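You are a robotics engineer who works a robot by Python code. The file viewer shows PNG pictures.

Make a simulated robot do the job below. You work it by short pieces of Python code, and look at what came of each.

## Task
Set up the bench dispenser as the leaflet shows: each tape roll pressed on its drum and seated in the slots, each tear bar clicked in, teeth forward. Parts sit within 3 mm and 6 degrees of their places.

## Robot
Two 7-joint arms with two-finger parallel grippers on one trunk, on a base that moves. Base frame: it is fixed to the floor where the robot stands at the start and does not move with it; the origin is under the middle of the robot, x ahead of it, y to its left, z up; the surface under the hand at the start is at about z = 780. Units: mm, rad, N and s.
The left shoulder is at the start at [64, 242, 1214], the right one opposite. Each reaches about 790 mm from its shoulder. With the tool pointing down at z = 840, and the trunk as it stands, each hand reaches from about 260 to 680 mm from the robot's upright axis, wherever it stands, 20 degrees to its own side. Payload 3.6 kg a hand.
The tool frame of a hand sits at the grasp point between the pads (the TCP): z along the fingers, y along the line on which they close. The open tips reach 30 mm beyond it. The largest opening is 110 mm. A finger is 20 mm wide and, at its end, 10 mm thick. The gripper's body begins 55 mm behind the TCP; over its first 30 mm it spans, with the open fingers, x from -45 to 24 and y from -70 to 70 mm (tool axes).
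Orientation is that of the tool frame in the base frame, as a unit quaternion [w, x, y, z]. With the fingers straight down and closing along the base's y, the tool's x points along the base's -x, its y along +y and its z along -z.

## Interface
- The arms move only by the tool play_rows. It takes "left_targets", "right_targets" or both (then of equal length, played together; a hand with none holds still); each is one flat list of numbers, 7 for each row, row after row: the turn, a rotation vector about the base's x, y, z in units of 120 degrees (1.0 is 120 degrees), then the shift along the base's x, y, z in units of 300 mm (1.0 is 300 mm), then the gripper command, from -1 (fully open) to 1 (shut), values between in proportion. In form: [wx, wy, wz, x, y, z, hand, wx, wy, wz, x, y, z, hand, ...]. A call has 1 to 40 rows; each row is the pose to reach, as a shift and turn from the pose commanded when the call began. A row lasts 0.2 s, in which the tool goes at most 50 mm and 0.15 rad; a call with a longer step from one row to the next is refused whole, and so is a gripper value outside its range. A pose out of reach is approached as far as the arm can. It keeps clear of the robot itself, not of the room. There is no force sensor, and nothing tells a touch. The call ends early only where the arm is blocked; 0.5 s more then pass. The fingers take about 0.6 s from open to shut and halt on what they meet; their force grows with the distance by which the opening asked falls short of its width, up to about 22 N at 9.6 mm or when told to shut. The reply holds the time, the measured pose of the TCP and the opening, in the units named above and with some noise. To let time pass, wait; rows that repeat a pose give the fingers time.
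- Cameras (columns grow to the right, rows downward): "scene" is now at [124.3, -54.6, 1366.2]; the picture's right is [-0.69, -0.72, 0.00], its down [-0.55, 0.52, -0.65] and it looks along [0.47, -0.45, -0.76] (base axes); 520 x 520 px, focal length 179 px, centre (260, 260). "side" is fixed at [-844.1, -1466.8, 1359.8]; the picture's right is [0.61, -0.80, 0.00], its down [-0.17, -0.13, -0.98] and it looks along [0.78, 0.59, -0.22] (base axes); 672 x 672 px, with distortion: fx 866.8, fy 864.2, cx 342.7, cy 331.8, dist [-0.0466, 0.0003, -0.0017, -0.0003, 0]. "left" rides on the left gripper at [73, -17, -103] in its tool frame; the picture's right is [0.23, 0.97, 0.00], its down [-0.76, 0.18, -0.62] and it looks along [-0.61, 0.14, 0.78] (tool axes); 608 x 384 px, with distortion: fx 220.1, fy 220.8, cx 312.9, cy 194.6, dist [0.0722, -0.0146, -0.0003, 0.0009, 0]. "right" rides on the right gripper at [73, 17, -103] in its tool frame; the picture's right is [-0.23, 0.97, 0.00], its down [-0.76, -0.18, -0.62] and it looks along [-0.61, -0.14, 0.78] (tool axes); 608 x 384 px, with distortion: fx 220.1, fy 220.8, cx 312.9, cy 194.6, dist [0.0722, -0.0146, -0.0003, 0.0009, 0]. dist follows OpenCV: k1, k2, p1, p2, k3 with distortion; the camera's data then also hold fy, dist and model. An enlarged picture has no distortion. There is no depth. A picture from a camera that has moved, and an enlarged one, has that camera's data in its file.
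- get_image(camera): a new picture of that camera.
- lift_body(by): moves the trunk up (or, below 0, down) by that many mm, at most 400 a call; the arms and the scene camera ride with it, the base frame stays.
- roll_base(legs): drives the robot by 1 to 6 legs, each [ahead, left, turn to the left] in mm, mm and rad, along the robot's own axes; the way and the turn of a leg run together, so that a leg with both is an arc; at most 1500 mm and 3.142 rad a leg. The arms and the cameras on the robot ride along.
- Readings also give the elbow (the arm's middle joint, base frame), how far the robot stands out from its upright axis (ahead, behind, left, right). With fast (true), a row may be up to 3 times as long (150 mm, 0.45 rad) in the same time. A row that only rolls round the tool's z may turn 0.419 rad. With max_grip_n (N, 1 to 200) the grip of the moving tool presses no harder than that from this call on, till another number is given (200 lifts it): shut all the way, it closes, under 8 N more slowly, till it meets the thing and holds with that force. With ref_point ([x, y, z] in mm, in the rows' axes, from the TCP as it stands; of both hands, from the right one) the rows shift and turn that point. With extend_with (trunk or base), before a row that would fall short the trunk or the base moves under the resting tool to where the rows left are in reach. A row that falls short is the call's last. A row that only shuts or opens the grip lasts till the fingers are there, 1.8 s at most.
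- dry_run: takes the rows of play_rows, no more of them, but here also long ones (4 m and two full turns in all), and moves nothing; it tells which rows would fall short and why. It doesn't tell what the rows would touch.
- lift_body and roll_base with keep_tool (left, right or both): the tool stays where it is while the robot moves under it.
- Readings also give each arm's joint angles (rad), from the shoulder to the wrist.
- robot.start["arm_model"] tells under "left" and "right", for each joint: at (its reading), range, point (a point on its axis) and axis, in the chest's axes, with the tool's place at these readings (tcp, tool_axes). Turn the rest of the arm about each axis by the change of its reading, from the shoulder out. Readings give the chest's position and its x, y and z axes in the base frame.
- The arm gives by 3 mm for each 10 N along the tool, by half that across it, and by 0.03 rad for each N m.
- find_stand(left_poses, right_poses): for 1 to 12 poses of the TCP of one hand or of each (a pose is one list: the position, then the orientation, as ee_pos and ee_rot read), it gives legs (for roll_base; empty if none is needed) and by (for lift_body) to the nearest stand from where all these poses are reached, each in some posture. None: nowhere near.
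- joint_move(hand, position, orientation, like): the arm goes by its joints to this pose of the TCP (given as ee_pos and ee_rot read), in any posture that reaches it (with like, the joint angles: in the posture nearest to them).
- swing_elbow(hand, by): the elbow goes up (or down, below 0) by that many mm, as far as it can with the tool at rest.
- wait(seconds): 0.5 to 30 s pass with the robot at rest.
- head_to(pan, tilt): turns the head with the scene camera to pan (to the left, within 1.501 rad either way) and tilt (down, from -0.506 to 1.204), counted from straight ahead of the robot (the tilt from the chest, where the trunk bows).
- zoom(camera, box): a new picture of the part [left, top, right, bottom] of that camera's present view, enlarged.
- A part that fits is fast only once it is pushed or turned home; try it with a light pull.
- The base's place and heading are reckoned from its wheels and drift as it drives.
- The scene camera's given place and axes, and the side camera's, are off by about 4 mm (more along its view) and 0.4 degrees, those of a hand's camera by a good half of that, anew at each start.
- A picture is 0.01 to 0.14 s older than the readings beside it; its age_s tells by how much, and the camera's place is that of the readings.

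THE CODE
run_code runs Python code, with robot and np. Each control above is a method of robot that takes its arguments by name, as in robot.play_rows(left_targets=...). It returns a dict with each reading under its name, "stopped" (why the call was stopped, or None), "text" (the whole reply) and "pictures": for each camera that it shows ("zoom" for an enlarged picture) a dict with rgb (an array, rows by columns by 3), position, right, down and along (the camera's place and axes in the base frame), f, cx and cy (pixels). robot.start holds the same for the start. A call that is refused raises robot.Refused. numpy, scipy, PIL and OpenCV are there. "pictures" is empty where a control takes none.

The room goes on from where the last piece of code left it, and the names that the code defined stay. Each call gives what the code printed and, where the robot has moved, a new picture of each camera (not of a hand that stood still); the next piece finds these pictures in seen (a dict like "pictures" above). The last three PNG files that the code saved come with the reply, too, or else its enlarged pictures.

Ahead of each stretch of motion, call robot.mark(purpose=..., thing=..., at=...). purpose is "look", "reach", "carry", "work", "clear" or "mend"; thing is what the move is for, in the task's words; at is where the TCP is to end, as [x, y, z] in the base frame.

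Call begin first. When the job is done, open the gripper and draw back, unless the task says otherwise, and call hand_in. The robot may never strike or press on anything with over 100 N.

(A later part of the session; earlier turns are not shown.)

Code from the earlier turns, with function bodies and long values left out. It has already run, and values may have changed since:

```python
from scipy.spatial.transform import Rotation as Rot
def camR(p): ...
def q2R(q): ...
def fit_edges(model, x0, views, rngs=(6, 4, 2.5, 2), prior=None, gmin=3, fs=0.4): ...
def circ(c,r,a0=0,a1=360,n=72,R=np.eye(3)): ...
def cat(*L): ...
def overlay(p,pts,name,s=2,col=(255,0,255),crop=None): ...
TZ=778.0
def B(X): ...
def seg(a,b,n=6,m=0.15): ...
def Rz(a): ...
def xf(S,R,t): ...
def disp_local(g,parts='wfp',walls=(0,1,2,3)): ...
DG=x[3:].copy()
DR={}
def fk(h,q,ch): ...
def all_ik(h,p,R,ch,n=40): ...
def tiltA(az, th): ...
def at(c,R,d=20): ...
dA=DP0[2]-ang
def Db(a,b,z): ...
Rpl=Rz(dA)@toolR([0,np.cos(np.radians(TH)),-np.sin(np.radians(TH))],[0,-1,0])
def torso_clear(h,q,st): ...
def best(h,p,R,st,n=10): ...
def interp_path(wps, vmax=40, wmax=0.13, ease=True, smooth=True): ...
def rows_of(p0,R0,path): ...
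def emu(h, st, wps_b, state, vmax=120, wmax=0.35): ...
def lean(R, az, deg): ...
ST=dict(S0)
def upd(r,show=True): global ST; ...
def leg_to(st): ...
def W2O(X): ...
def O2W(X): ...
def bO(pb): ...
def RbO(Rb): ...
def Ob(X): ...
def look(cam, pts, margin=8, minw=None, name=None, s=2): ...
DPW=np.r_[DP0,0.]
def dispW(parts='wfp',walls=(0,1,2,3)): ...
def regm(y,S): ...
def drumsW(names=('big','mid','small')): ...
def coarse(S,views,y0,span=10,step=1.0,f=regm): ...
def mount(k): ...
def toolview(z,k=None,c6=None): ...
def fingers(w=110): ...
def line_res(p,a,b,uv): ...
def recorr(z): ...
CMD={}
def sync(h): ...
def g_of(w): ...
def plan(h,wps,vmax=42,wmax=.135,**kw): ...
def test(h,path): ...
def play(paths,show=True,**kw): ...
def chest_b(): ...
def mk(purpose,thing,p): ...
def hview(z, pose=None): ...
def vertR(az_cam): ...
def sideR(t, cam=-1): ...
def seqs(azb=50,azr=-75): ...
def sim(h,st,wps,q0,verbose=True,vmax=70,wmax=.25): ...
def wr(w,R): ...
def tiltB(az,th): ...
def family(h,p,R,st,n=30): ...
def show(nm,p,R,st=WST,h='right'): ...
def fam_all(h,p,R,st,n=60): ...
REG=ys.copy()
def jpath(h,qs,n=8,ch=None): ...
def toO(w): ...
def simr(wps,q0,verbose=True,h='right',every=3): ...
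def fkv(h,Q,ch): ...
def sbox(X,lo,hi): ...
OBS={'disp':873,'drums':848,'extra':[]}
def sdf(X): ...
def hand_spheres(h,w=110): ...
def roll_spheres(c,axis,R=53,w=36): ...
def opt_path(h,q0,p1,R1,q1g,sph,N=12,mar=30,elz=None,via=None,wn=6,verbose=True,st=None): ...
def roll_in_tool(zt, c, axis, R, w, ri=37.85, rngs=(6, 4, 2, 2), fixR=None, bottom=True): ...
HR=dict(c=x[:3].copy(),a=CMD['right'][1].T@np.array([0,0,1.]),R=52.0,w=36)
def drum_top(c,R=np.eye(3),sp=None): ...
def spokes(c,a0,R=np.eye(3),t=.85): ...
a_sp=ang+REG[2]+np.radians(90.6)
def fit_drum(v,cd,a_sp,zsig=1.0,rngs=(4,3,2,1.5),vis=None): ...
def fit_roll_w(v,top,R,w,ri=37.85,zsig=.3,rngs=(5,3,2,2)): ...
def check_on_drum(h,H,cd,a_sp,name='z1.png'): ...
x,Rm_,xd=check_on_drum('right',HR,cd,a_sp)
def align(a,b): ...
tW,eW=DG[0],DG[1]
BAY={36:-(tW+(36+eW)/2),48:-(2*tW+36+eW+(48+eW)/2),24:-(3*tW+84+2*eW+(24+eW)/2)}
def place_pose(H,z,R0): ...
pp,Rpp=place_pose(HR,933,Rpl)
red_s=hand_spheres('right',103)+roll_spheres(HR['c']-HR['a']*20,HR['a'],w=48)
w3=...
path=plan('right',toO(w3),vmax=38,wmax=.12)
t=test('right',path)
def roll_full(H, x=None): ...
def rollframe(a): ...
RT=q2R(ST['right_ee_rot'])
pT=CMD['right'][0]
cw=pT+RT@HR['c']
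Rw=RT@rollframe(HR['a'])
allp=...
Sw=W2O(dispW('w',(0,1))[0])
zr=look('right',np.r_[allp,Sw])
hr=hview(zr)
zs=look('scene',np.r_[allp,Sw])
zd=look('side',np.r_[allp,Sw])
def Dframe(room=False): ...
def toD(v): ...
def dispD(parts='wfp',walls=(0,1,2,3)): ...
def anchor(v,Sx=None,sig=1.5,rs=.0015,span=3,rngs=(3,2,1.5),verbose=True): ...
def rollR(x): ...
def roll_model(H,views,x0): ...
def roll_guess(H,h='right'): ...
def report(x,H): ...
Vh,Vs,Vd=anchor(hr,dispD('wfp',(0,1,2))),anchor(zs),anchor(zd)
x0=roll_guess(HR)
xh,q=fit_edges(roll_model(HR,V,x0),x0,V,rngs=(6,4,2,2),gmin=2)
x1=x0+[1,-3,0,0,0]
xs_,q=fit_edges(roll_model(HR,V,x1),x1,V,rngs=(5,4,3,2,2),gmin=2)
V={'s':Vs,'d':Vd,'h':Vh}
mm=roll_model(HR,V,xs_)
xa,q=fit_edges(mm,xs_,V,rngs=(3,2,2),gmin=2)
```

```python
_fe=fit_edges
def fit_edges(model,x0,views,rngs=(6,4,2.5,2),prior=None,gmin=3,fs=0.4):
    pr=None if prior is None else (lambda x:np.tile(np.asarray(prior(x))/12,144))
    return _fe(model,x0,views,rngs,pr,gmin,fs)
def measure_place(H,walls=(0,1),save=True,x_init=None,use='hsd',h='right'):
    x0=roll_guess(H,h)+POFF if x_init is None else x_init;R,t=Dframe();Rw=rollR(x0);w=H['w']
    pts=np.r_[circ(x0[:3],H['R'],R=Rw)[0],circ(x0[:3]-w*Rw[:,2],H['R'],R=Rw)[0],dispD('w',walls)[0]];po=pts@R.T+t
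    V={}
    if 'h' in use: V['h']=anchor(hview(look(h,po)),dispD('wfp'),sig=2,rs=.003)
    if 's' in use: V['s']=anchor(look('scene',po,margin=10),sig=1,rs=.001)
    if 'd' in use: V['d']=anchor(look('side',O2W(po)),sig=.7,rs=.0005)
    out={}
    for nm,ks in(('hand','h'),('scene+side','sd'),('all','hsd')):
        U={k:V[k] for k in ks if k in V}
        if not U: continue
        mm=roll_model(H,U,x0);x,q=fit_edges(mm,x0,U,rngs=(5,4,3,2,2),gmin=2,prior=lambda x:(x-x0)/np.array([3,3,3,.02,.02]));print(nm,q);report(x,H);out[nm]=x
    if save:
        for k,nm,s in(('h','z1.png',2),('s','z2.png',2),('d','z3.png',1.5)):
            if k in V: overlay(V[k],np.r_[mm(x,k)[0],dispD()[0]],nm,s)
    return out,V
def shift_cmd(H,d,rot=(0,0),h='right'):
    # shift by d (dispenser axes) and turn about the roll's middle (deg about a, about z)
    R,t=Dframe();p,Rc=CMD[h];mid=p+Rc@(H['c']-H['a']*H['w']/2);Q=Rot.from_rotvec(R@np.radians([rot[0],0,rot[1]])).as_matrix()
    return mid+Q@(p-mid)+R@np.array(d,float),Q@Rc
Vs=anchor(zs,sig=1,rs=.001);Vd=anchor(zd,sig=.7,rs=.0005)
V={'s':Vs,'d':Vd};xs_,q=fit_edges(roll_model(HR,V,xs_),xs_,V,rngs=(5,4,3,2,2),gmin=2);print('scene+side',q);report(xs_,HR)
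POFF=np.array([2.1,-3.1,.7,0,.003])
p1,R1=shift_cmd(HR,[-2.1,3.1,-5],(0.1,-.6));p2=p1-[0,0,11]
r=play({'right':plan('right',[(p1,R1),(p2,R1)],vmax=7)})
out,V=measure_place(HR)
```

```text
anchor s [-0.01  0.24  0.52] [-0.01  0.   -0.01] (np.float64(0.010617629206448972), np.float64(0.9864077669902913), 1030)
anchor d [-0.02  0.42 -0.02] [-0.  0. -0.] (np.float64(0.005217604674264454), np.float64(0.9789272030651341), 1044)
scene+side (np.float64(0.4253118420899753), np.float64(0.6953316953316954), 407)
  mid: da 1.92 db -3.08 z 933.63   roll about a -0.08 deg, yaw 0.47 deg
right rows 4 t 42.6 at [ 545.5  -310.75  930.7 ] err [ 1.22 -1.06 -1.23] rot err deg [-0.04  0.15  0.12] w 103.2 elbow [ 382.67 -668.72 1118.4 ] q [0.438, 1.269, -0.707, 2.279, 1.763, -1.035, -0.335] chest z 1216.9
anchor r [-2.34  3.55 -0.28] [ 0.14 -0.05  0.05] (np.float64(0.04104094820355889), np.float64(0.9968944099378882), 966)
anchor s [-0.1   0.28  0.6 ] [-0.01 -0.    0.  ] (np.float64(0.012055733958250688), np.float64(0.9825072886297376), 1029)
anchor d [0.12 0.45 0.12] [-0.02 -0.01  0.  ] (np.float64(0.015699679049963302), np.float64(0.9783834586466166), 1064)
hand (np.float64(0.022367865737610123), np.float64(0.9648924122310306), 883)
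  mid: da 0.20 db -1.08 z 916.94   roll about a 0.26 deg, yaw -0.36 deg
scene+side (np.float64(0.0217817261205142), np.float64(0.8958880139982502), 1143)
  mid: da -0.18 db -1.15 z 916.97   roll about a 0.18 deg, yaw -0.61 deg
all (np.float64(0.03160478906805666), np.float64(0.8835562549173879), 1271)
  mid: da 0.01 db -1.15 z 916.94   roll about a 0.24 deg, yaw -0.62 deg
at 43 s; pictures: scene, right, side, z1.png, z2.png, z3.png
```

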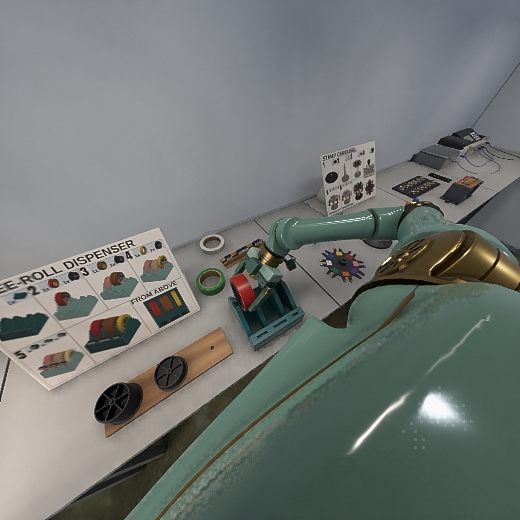

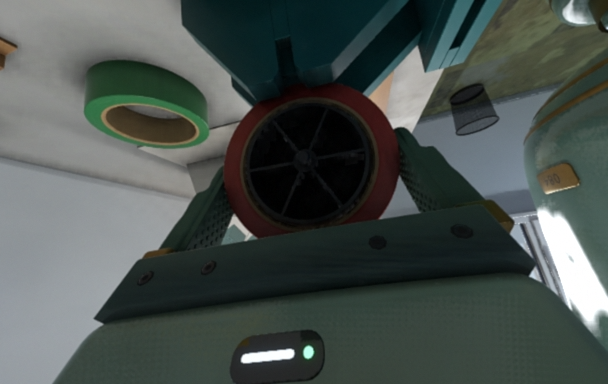

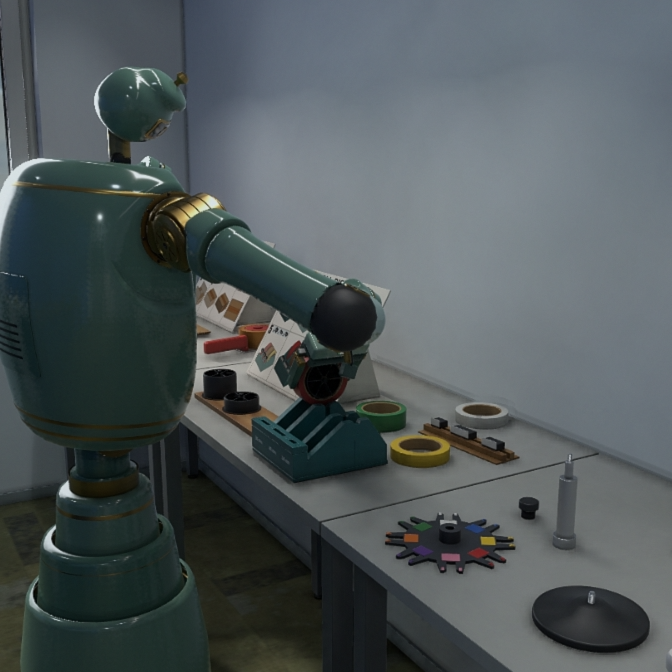

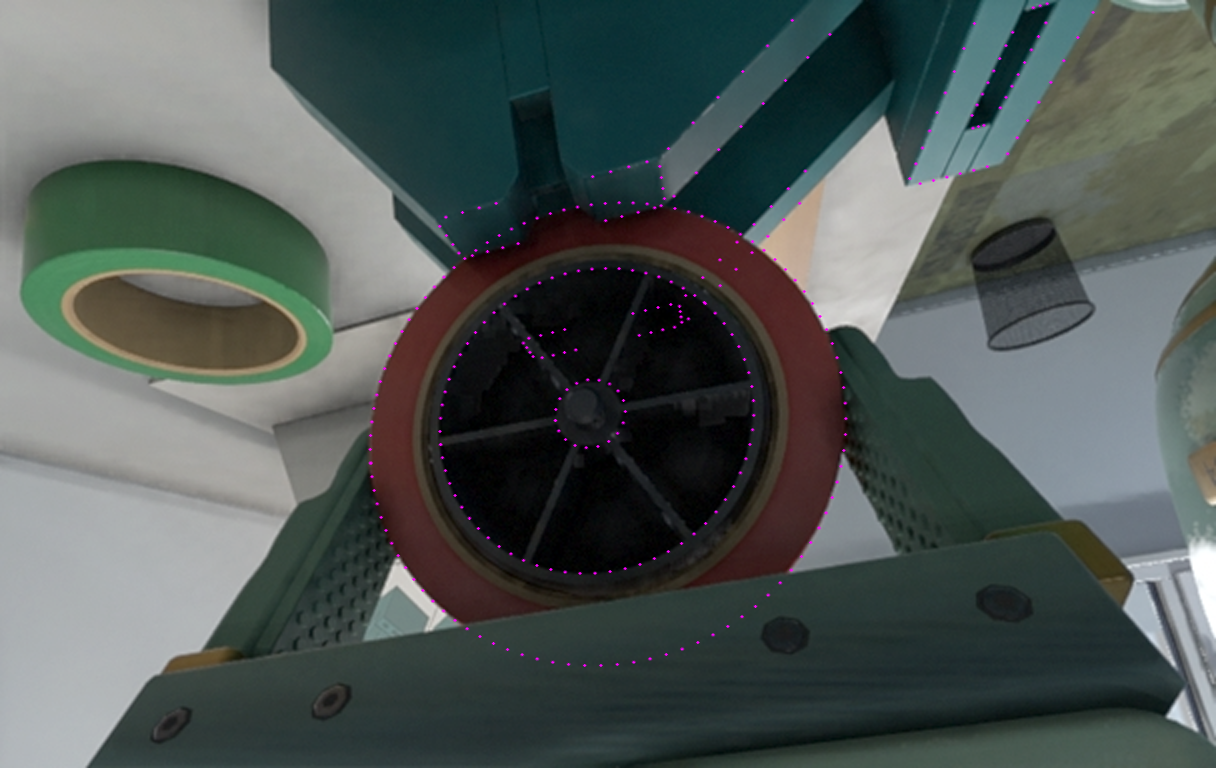

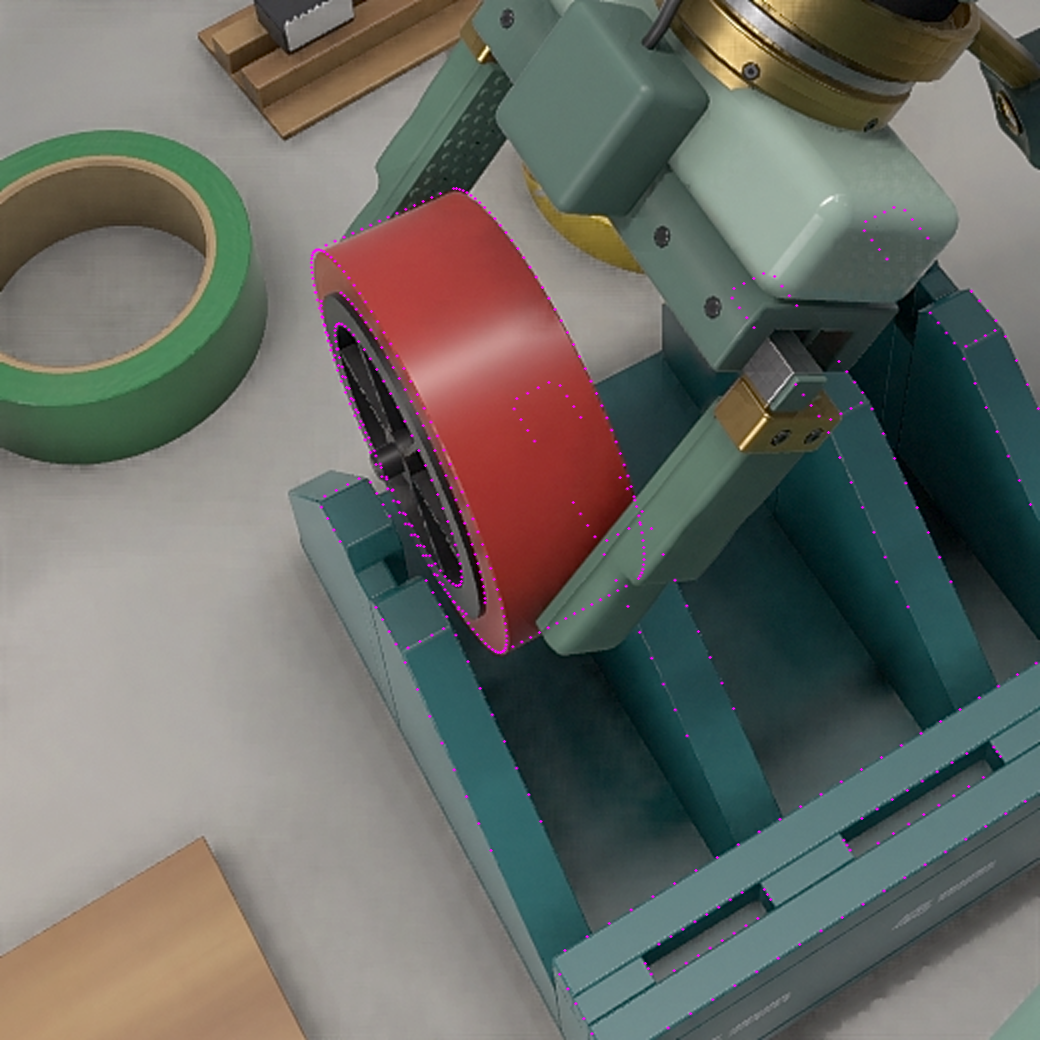

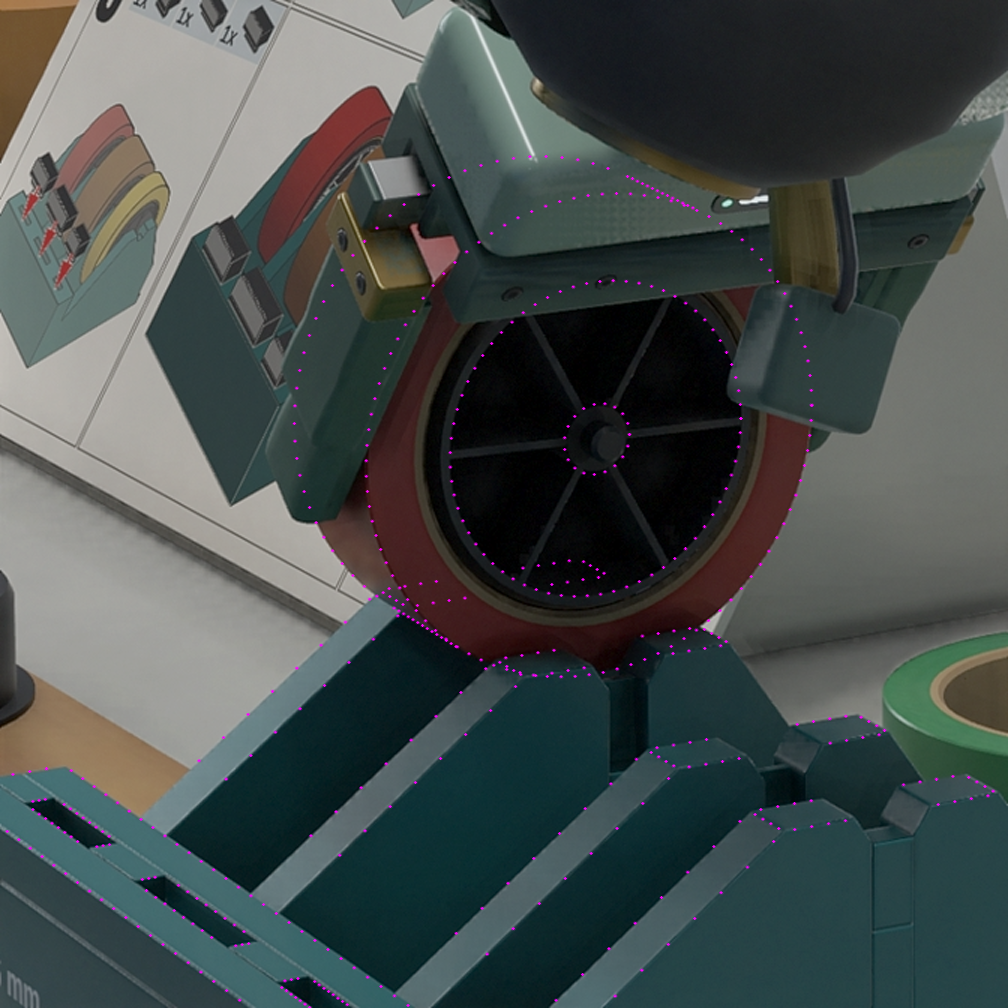

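```python
p1,R1=shift_cmd(HR,[0,.9,-1.5],(-.1,.35));p2=p1-[0,0,36]
r=play({'right':plan('right',[(p1,R1)])+[(p1-[0,0,z],R1,1.) for z in(4,10,19,29,36)]})
POFF=np.array([2.1,-3.9,-.3,.003,-.003])
out,V=measure_place(HR)
```

```text
right rows 6 t 44.2 at [ 544.87 -308.3   895.8 ] err [0.47 0.48 1.34] rot err deg [-0.15  0.16  0.14] w 103.2 elbow [ 375.97 -662.03 1094.9 ] q [0.387, 1.208, -0.744, 2.211, 1.689, -1.0, -0.403] chest z 1216.9
anchor r [-1.14  2.96 -0.25] [ 0.07 -0.01 -0.06] (np.float64(0.021600963883010225), np.float64(0.9958376690946931), 961)
anchor s [0.12 0.08 0.07] [-0.03  0.01  0.  ] (np.float64(0.004546943616444424), np.float64(0.9816425120772947), 1035)
anchor d [0.11 0.01 0.27] [-0.02 -0.02  0.01] (np.float64(0.018995959097176947), np.float64(0.9831302717900656), 1067)
hand (np.float64(0.012285409998451513), np.float64(0.9661016949152542), 826)
  mid: da -1.25 db 0.50 z 879.58   roll about a -0.00 deg, yaw 0.14 deg
scene+side (np.float64(0.018379283489779675), np.float64(0.9224376731301939), 1083)
  mid: da -1.50 db 0.72 z 879.32   roll about a -0.07 deg, yaw -0.07 deg
all (np.float64(0.021837568478080438), np.float64(0.8976311336717429), 1182)
  mid: da -1.32 db 0.72 z 879.48   roll about a -0.12 deg, yaw -0.05 deg
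at 44 s; pictures: scene, right, side, z1.png, z2.png, z3.png
```

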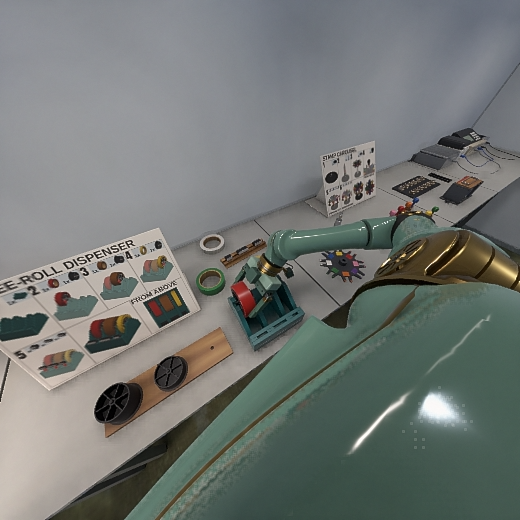

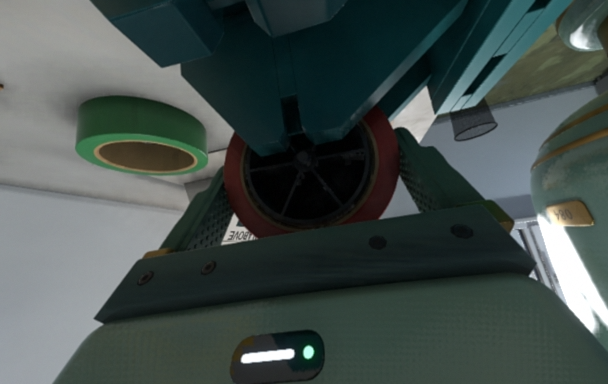

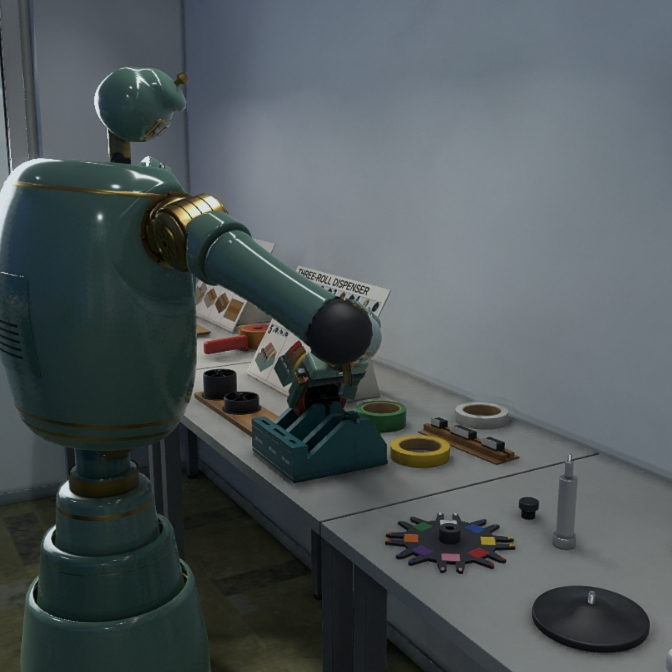

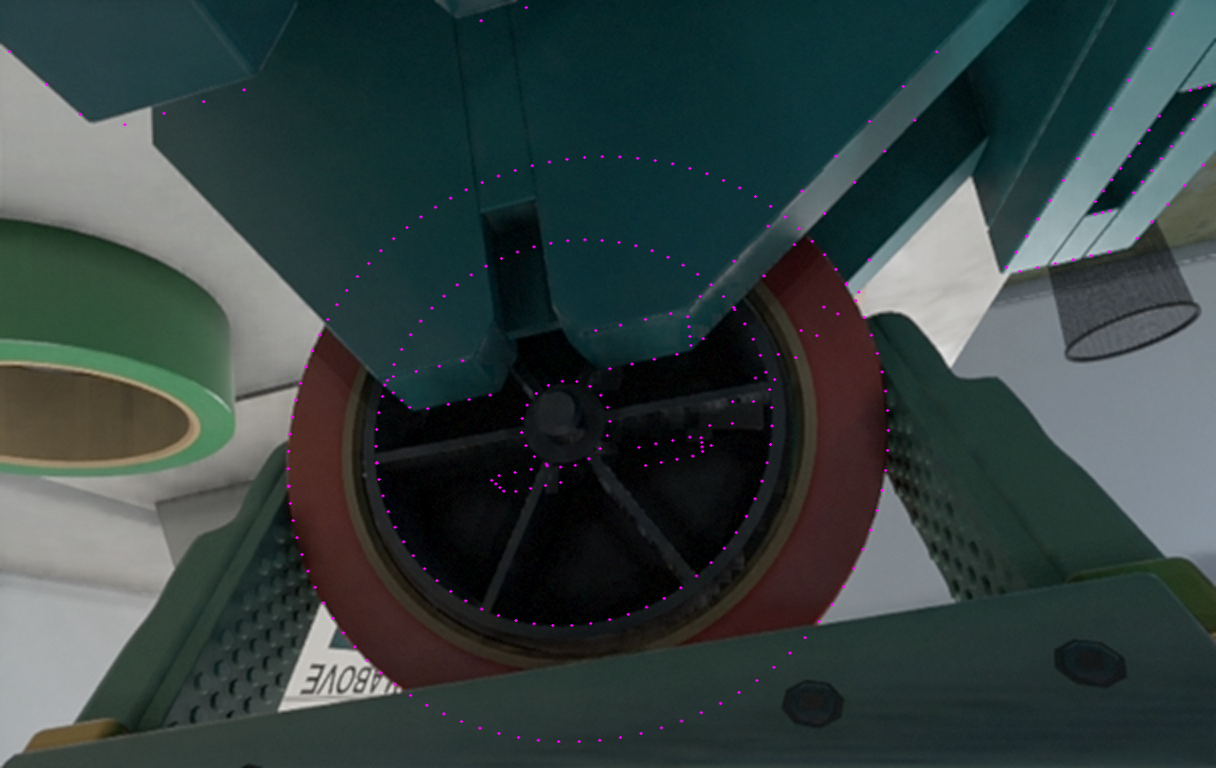

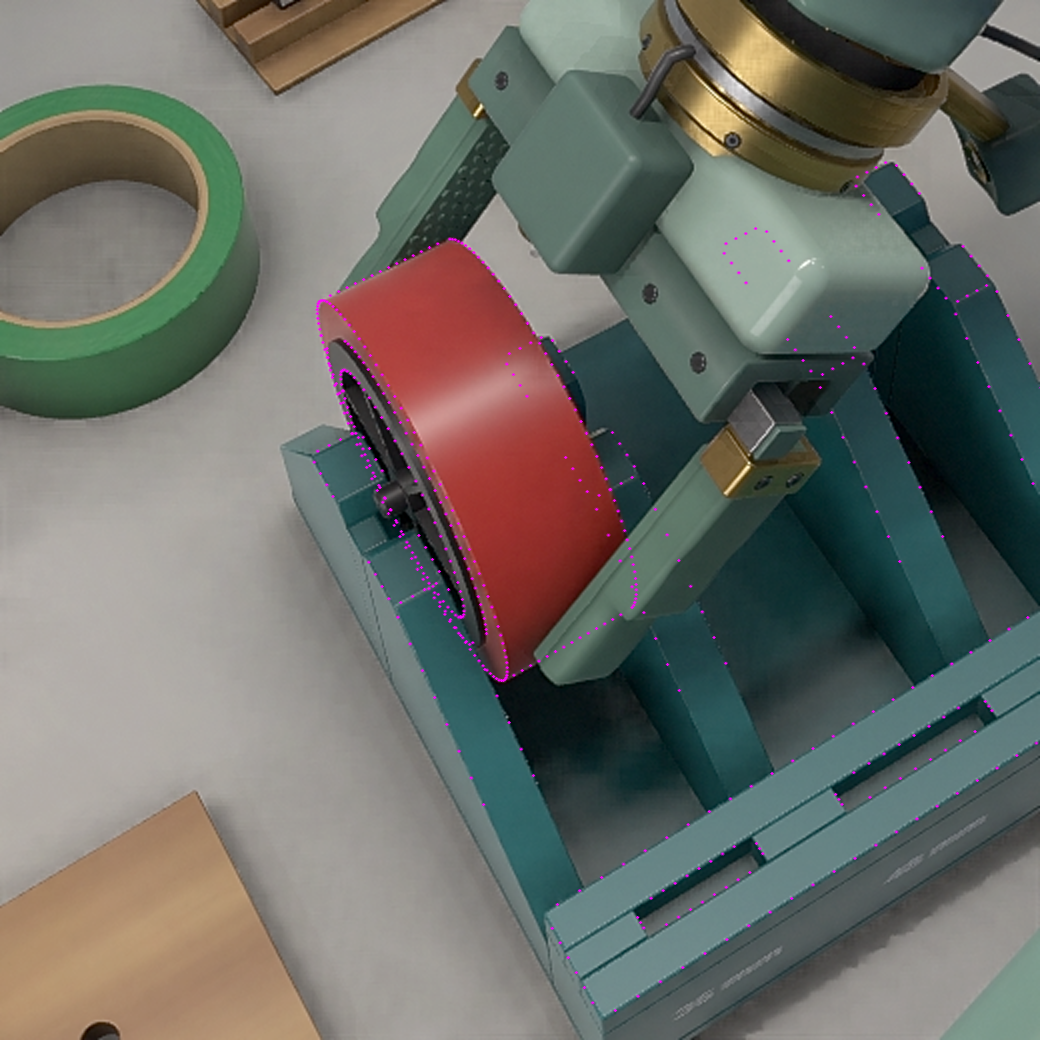

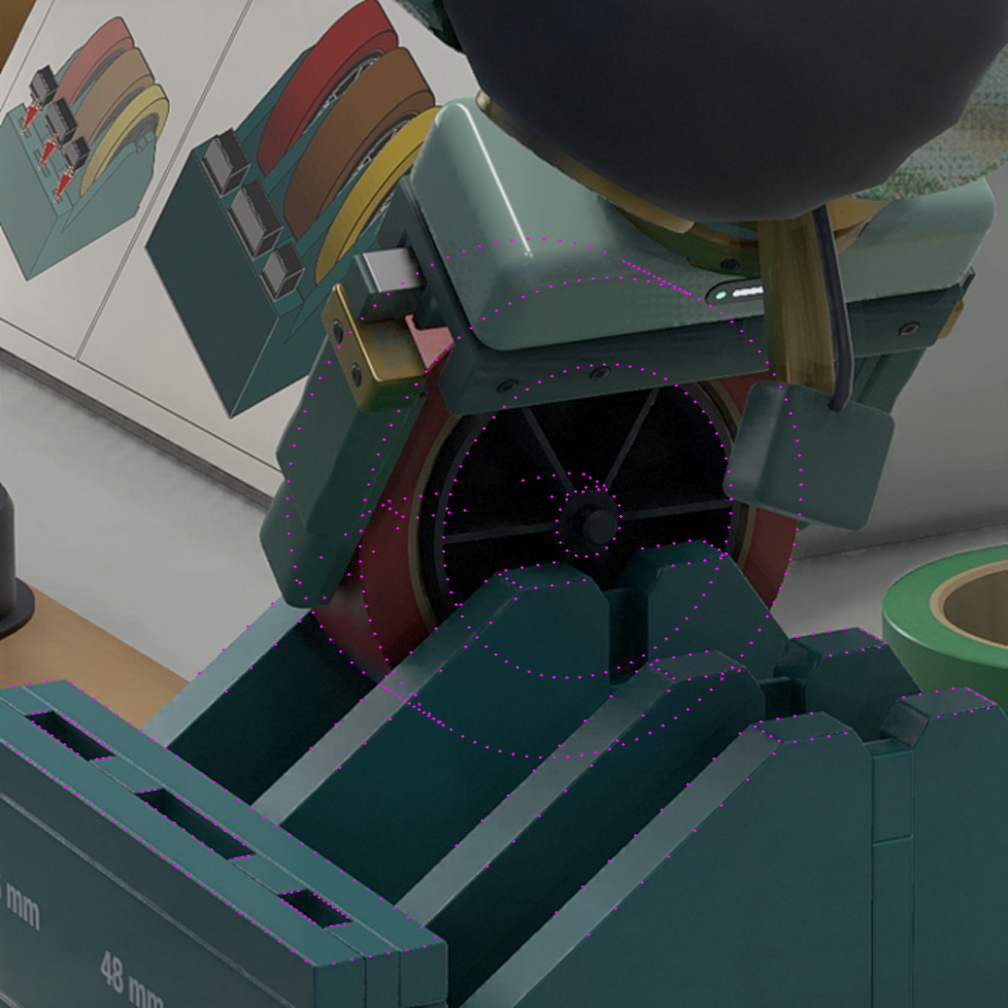

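```python
p1,R1=shift_cmd(HR,[1.2,-.7,-3])
r=play({'right':[(p1,R1,1.)]+[(p1-[0,0,z],R1,1.) for z in(4,9,15,20,23,24.7)]})
POFF=np.array([1.3,-3,-.3,0,-.002])
out,V=measure_place(HR)
```

```text
right rows 7 t 45.8 at [ 545.54 -310.84  868.5 ] err [-0.06 -1.33  1.74] rot err deg [0.09 0.07 0.28] w 103.2 elbow [ 376.47 -656.37 1079.5 ] q [0.349, 1.171, -0.761, 2.145, 1.658, -0.96, -0.478] chest z 1217.0
anchor r [-0.77  1.4  -0.19] [0.04 0.17 0.09] (np.float64(0.024957868626210605), np.float64(0.9946178686759957), 929)
anchor s [ 0.11  0.12 -0.01] [-0.02  0.01 -0.01] (np.float64(0.008272427435892208), np.float64(0.9835748792270531), 1035)
anchor d [-0.    0.22  0.38] [-0.02 -0.02  0.  ] (np.float64(0.026860814649182718), np.float64(0.9801136363636364), 1056)
hand (np.float64(0.015386346967969663), np.float64(0.9764267990074442), 806)
  mid: da 0.03 db 0.88 z 851.50   roll about a -1.15 deg, yaw 0.30 deg
scene+side (np.float64(0.014891590633785817), np.float64(0.9177949709864603), 1034)
  mid: da 0.20 db -1.01 z 851.91   roll about a -0.11 deg, yaw -0.20 deg
all (np.float64(0.017688273156863943), np.float64(0.9181985294117647), 1088)
  mid: da -0.02 db -0.76 z 852.20   roll about a 0.21 deg, yaw -0.20 deg
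at 46 s; pictures: scene, right, side, z1.png, z2.png, z3.png
```

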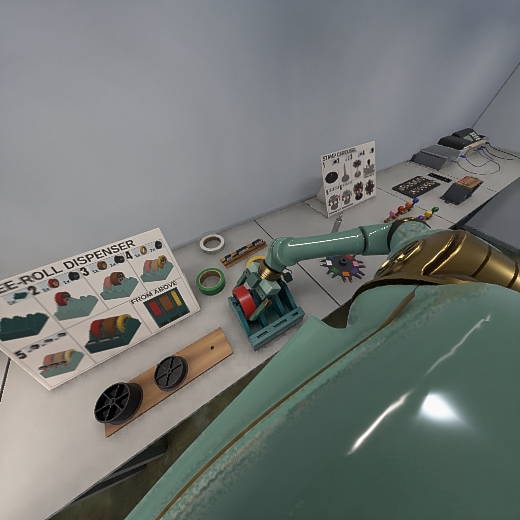

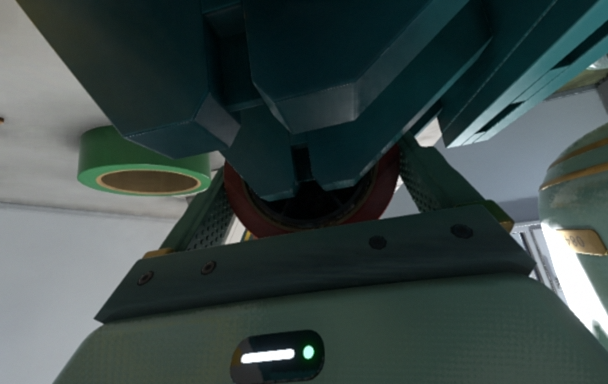

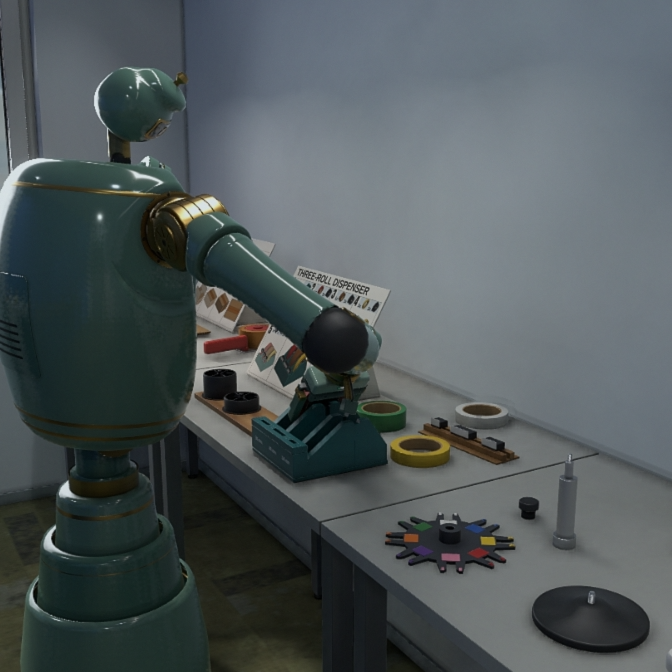

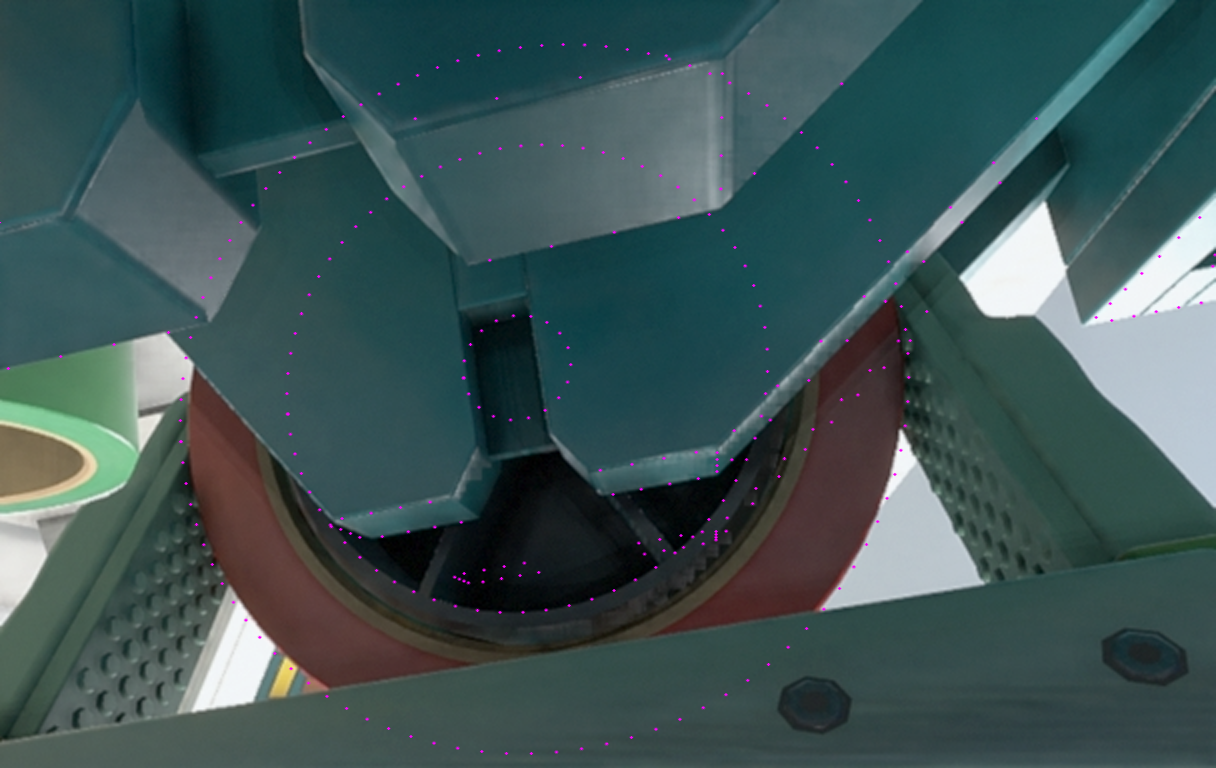

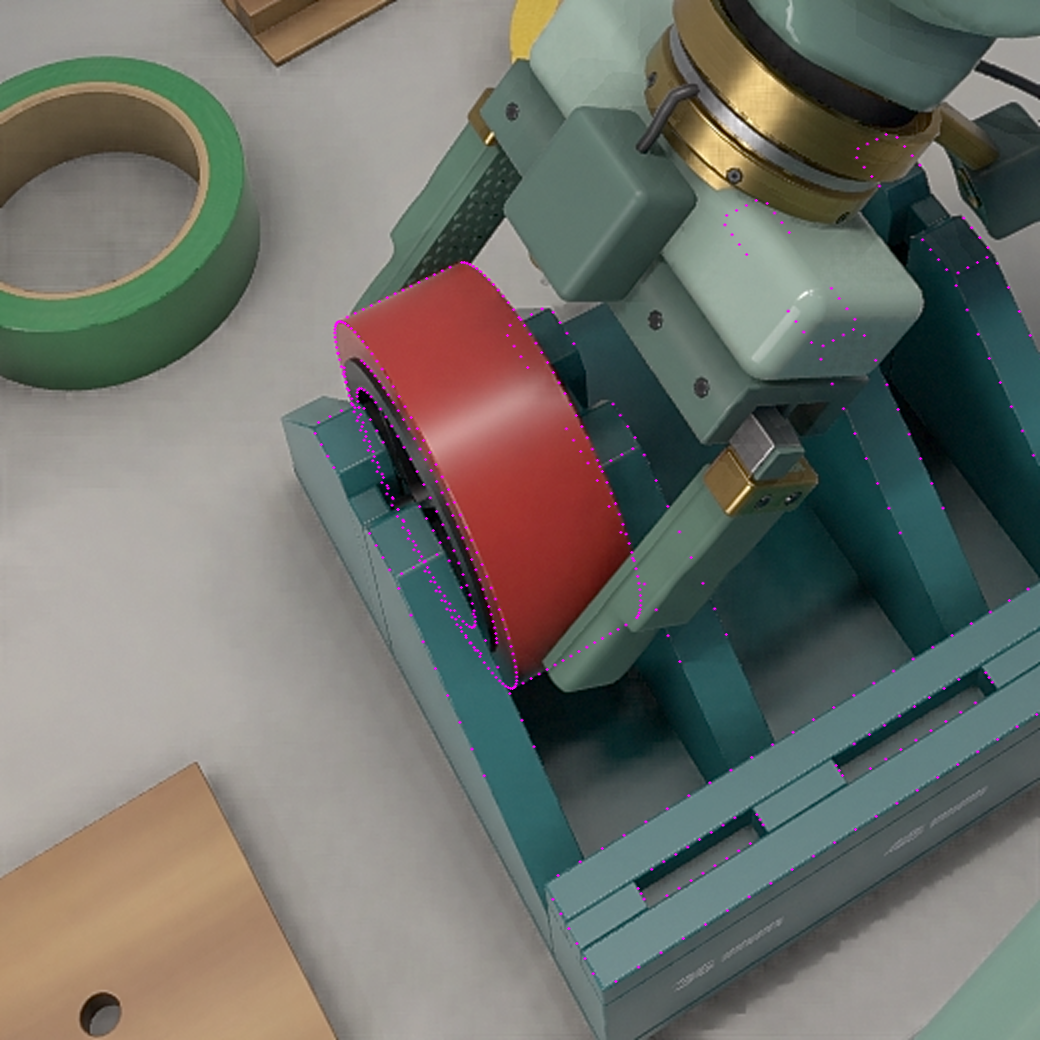

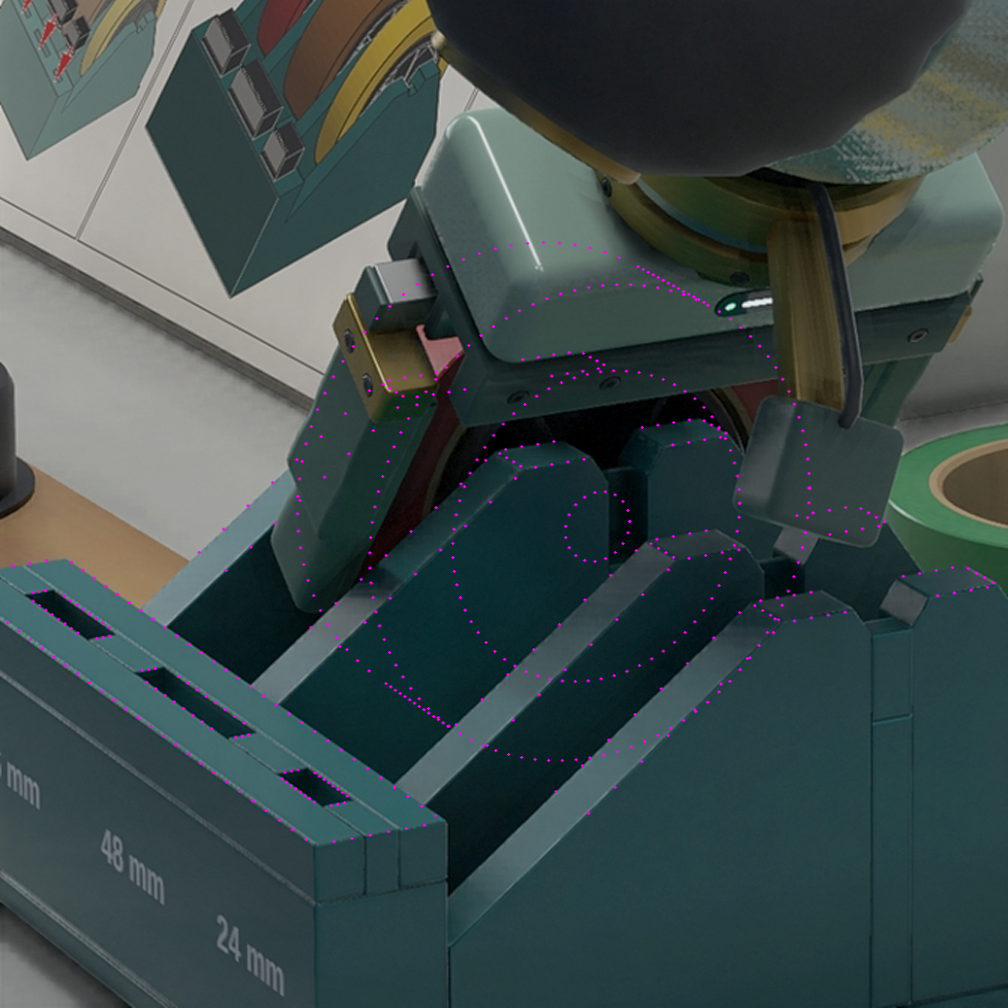

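```python
zl=look('left',circ(CMD['left'][0]-[0,0,10],60)[0])
x,Rm_,q,pts=roll_in_tool(toolview(zl),[0,0,10],[0,0,-1.],52.9,48);print(x,Rm_[:,2],q)
HB=dict(c=x[:3].copy(),a=np.array([0,0,-1.]),R=52.9,w=48)
p0,R0=CMD['right'];Rdd,_=Dframe()
pa=p0+Rdd@[0,.3,-2];pb=p0+Rdd@[0,.5,-.3]
mk('work','red tape roll in its slots',pa); r=play({'right':[(p0+Rdd@[0,.2,-1],R0,1.),(pa,R0,1.),(pb,R0,1.),(pb,R0,-1.)]})
# left: level tool over the big drum
cdb=W2O([*DR['big'][:2],842.]);pl0,Rl0=CMD['left'];Rl=align(Rl0[:,2],np.array([0,0,-1.]))@Rl0
pl=cdb+[0,0,14+48]-Rl@HB['c']
pathL=plan('left',[((pl0+pl)/2+[0,0,25],Rl),(pl+[0,0,30],Rl),(pl,Rl)],vmax=36)
pr=pb-R0[:,2]*55+[0,0,12]
pathR=plan('right',[(pb-R0[:,2]*25+[0,0,2],R0),(pr,R0),(pr+Rdd@[0,0,45],R0)],vmax=18)
print(test('left',pathL),test('right',pathR))
mk('clear','red tape roll',pathR[-1][0]); r=play({'right':pathR})
mk('carry','brown tape roll',pl-[0,0,64]); r=play({'left':pathL})
RT=q2R(ST['left_ee_rot']);pT=CMD['left'][0]
zl=look('left',circ(pT+RT@HB['c'],56)[0]);hl=hview(zl)
x,Rm_,q,pts=roll_in_tool(toolview(zl),HB['c'],HB['a'],52.9,48);print(x,B(RT@Rm_[:,2])*57.3,q)
overlay(hl,np.r_[pts@RT.T+pT,drum_top(cdb)[0],spokes(cdb,a_sp)[0]],'z1.png')
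zs=look('scene',circ(cdb+[0,0,30],66)[0]);overlay(zs,np.r_[pts@RT.T+pT,drum_top(cdb)[0],spokes(cdb,a_sp)[0]],'z2.png')
zd=look('side',circ(O2W(cdb)+[0,0,20],70)[0],name='z3.png',s=1.5)
```

```text
[-1.06  0.17 10.2   0.   -0.02 53.12 38.64] [ 0.02 -0.   -1.  ] (np.float64(0.08091404595430589), np.float64(0.9026548672566371), 339)
right rows 4 t 47.0 at [ 545.7  -309.46  867.6 ] err [ 0.1  -0.45  1.14] rot err deg [-0.15 -0.03  0.18] w 109.8 elbow [ 376.58 -656.11 1080.5 ] q [0.351, 1.164, -0.764, 2.145, 1.651, -0.962, -0.471] chest z 1216.8
(8, 'every row is in reach') (8, 'every row is in reach')
right rows 8 t 49.2 at [ 542.37 -344.66  967.9 ] err [-2.17 -0.68  2.  ] rot err deg [-0.13  0.01  0.09] w 109.8 elbow [ 366.29 -687.55 1173.8 ] q [0.408, 1.464, -0.627, 2.32, 1.967, -0.969, -0.48] chest z 1216.9
left rows 8 t 51.8 at [493.65  78.56 914.3 ] err [-2.4  -1.71  0.1 ] rot err deg [ 0.16 -0.02 -0.11] w 105.2 elbow [ 352.17  328.78 1136.8 ] q [1.354, 0.836, -1.574, 2.168, 1.798, -1.798, 2.695] chest z 1216.9
[-1.07  0.19 10.04  0.   -0.02 53.03 38.68] [-0.49 -1.09 57.29] (np.float64(0.08848817833249427), np.float64(0.8930635838150289), 346)
at 52 s; pictures: scene, right, left, side, z1.png, z2.png, z3.png
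```

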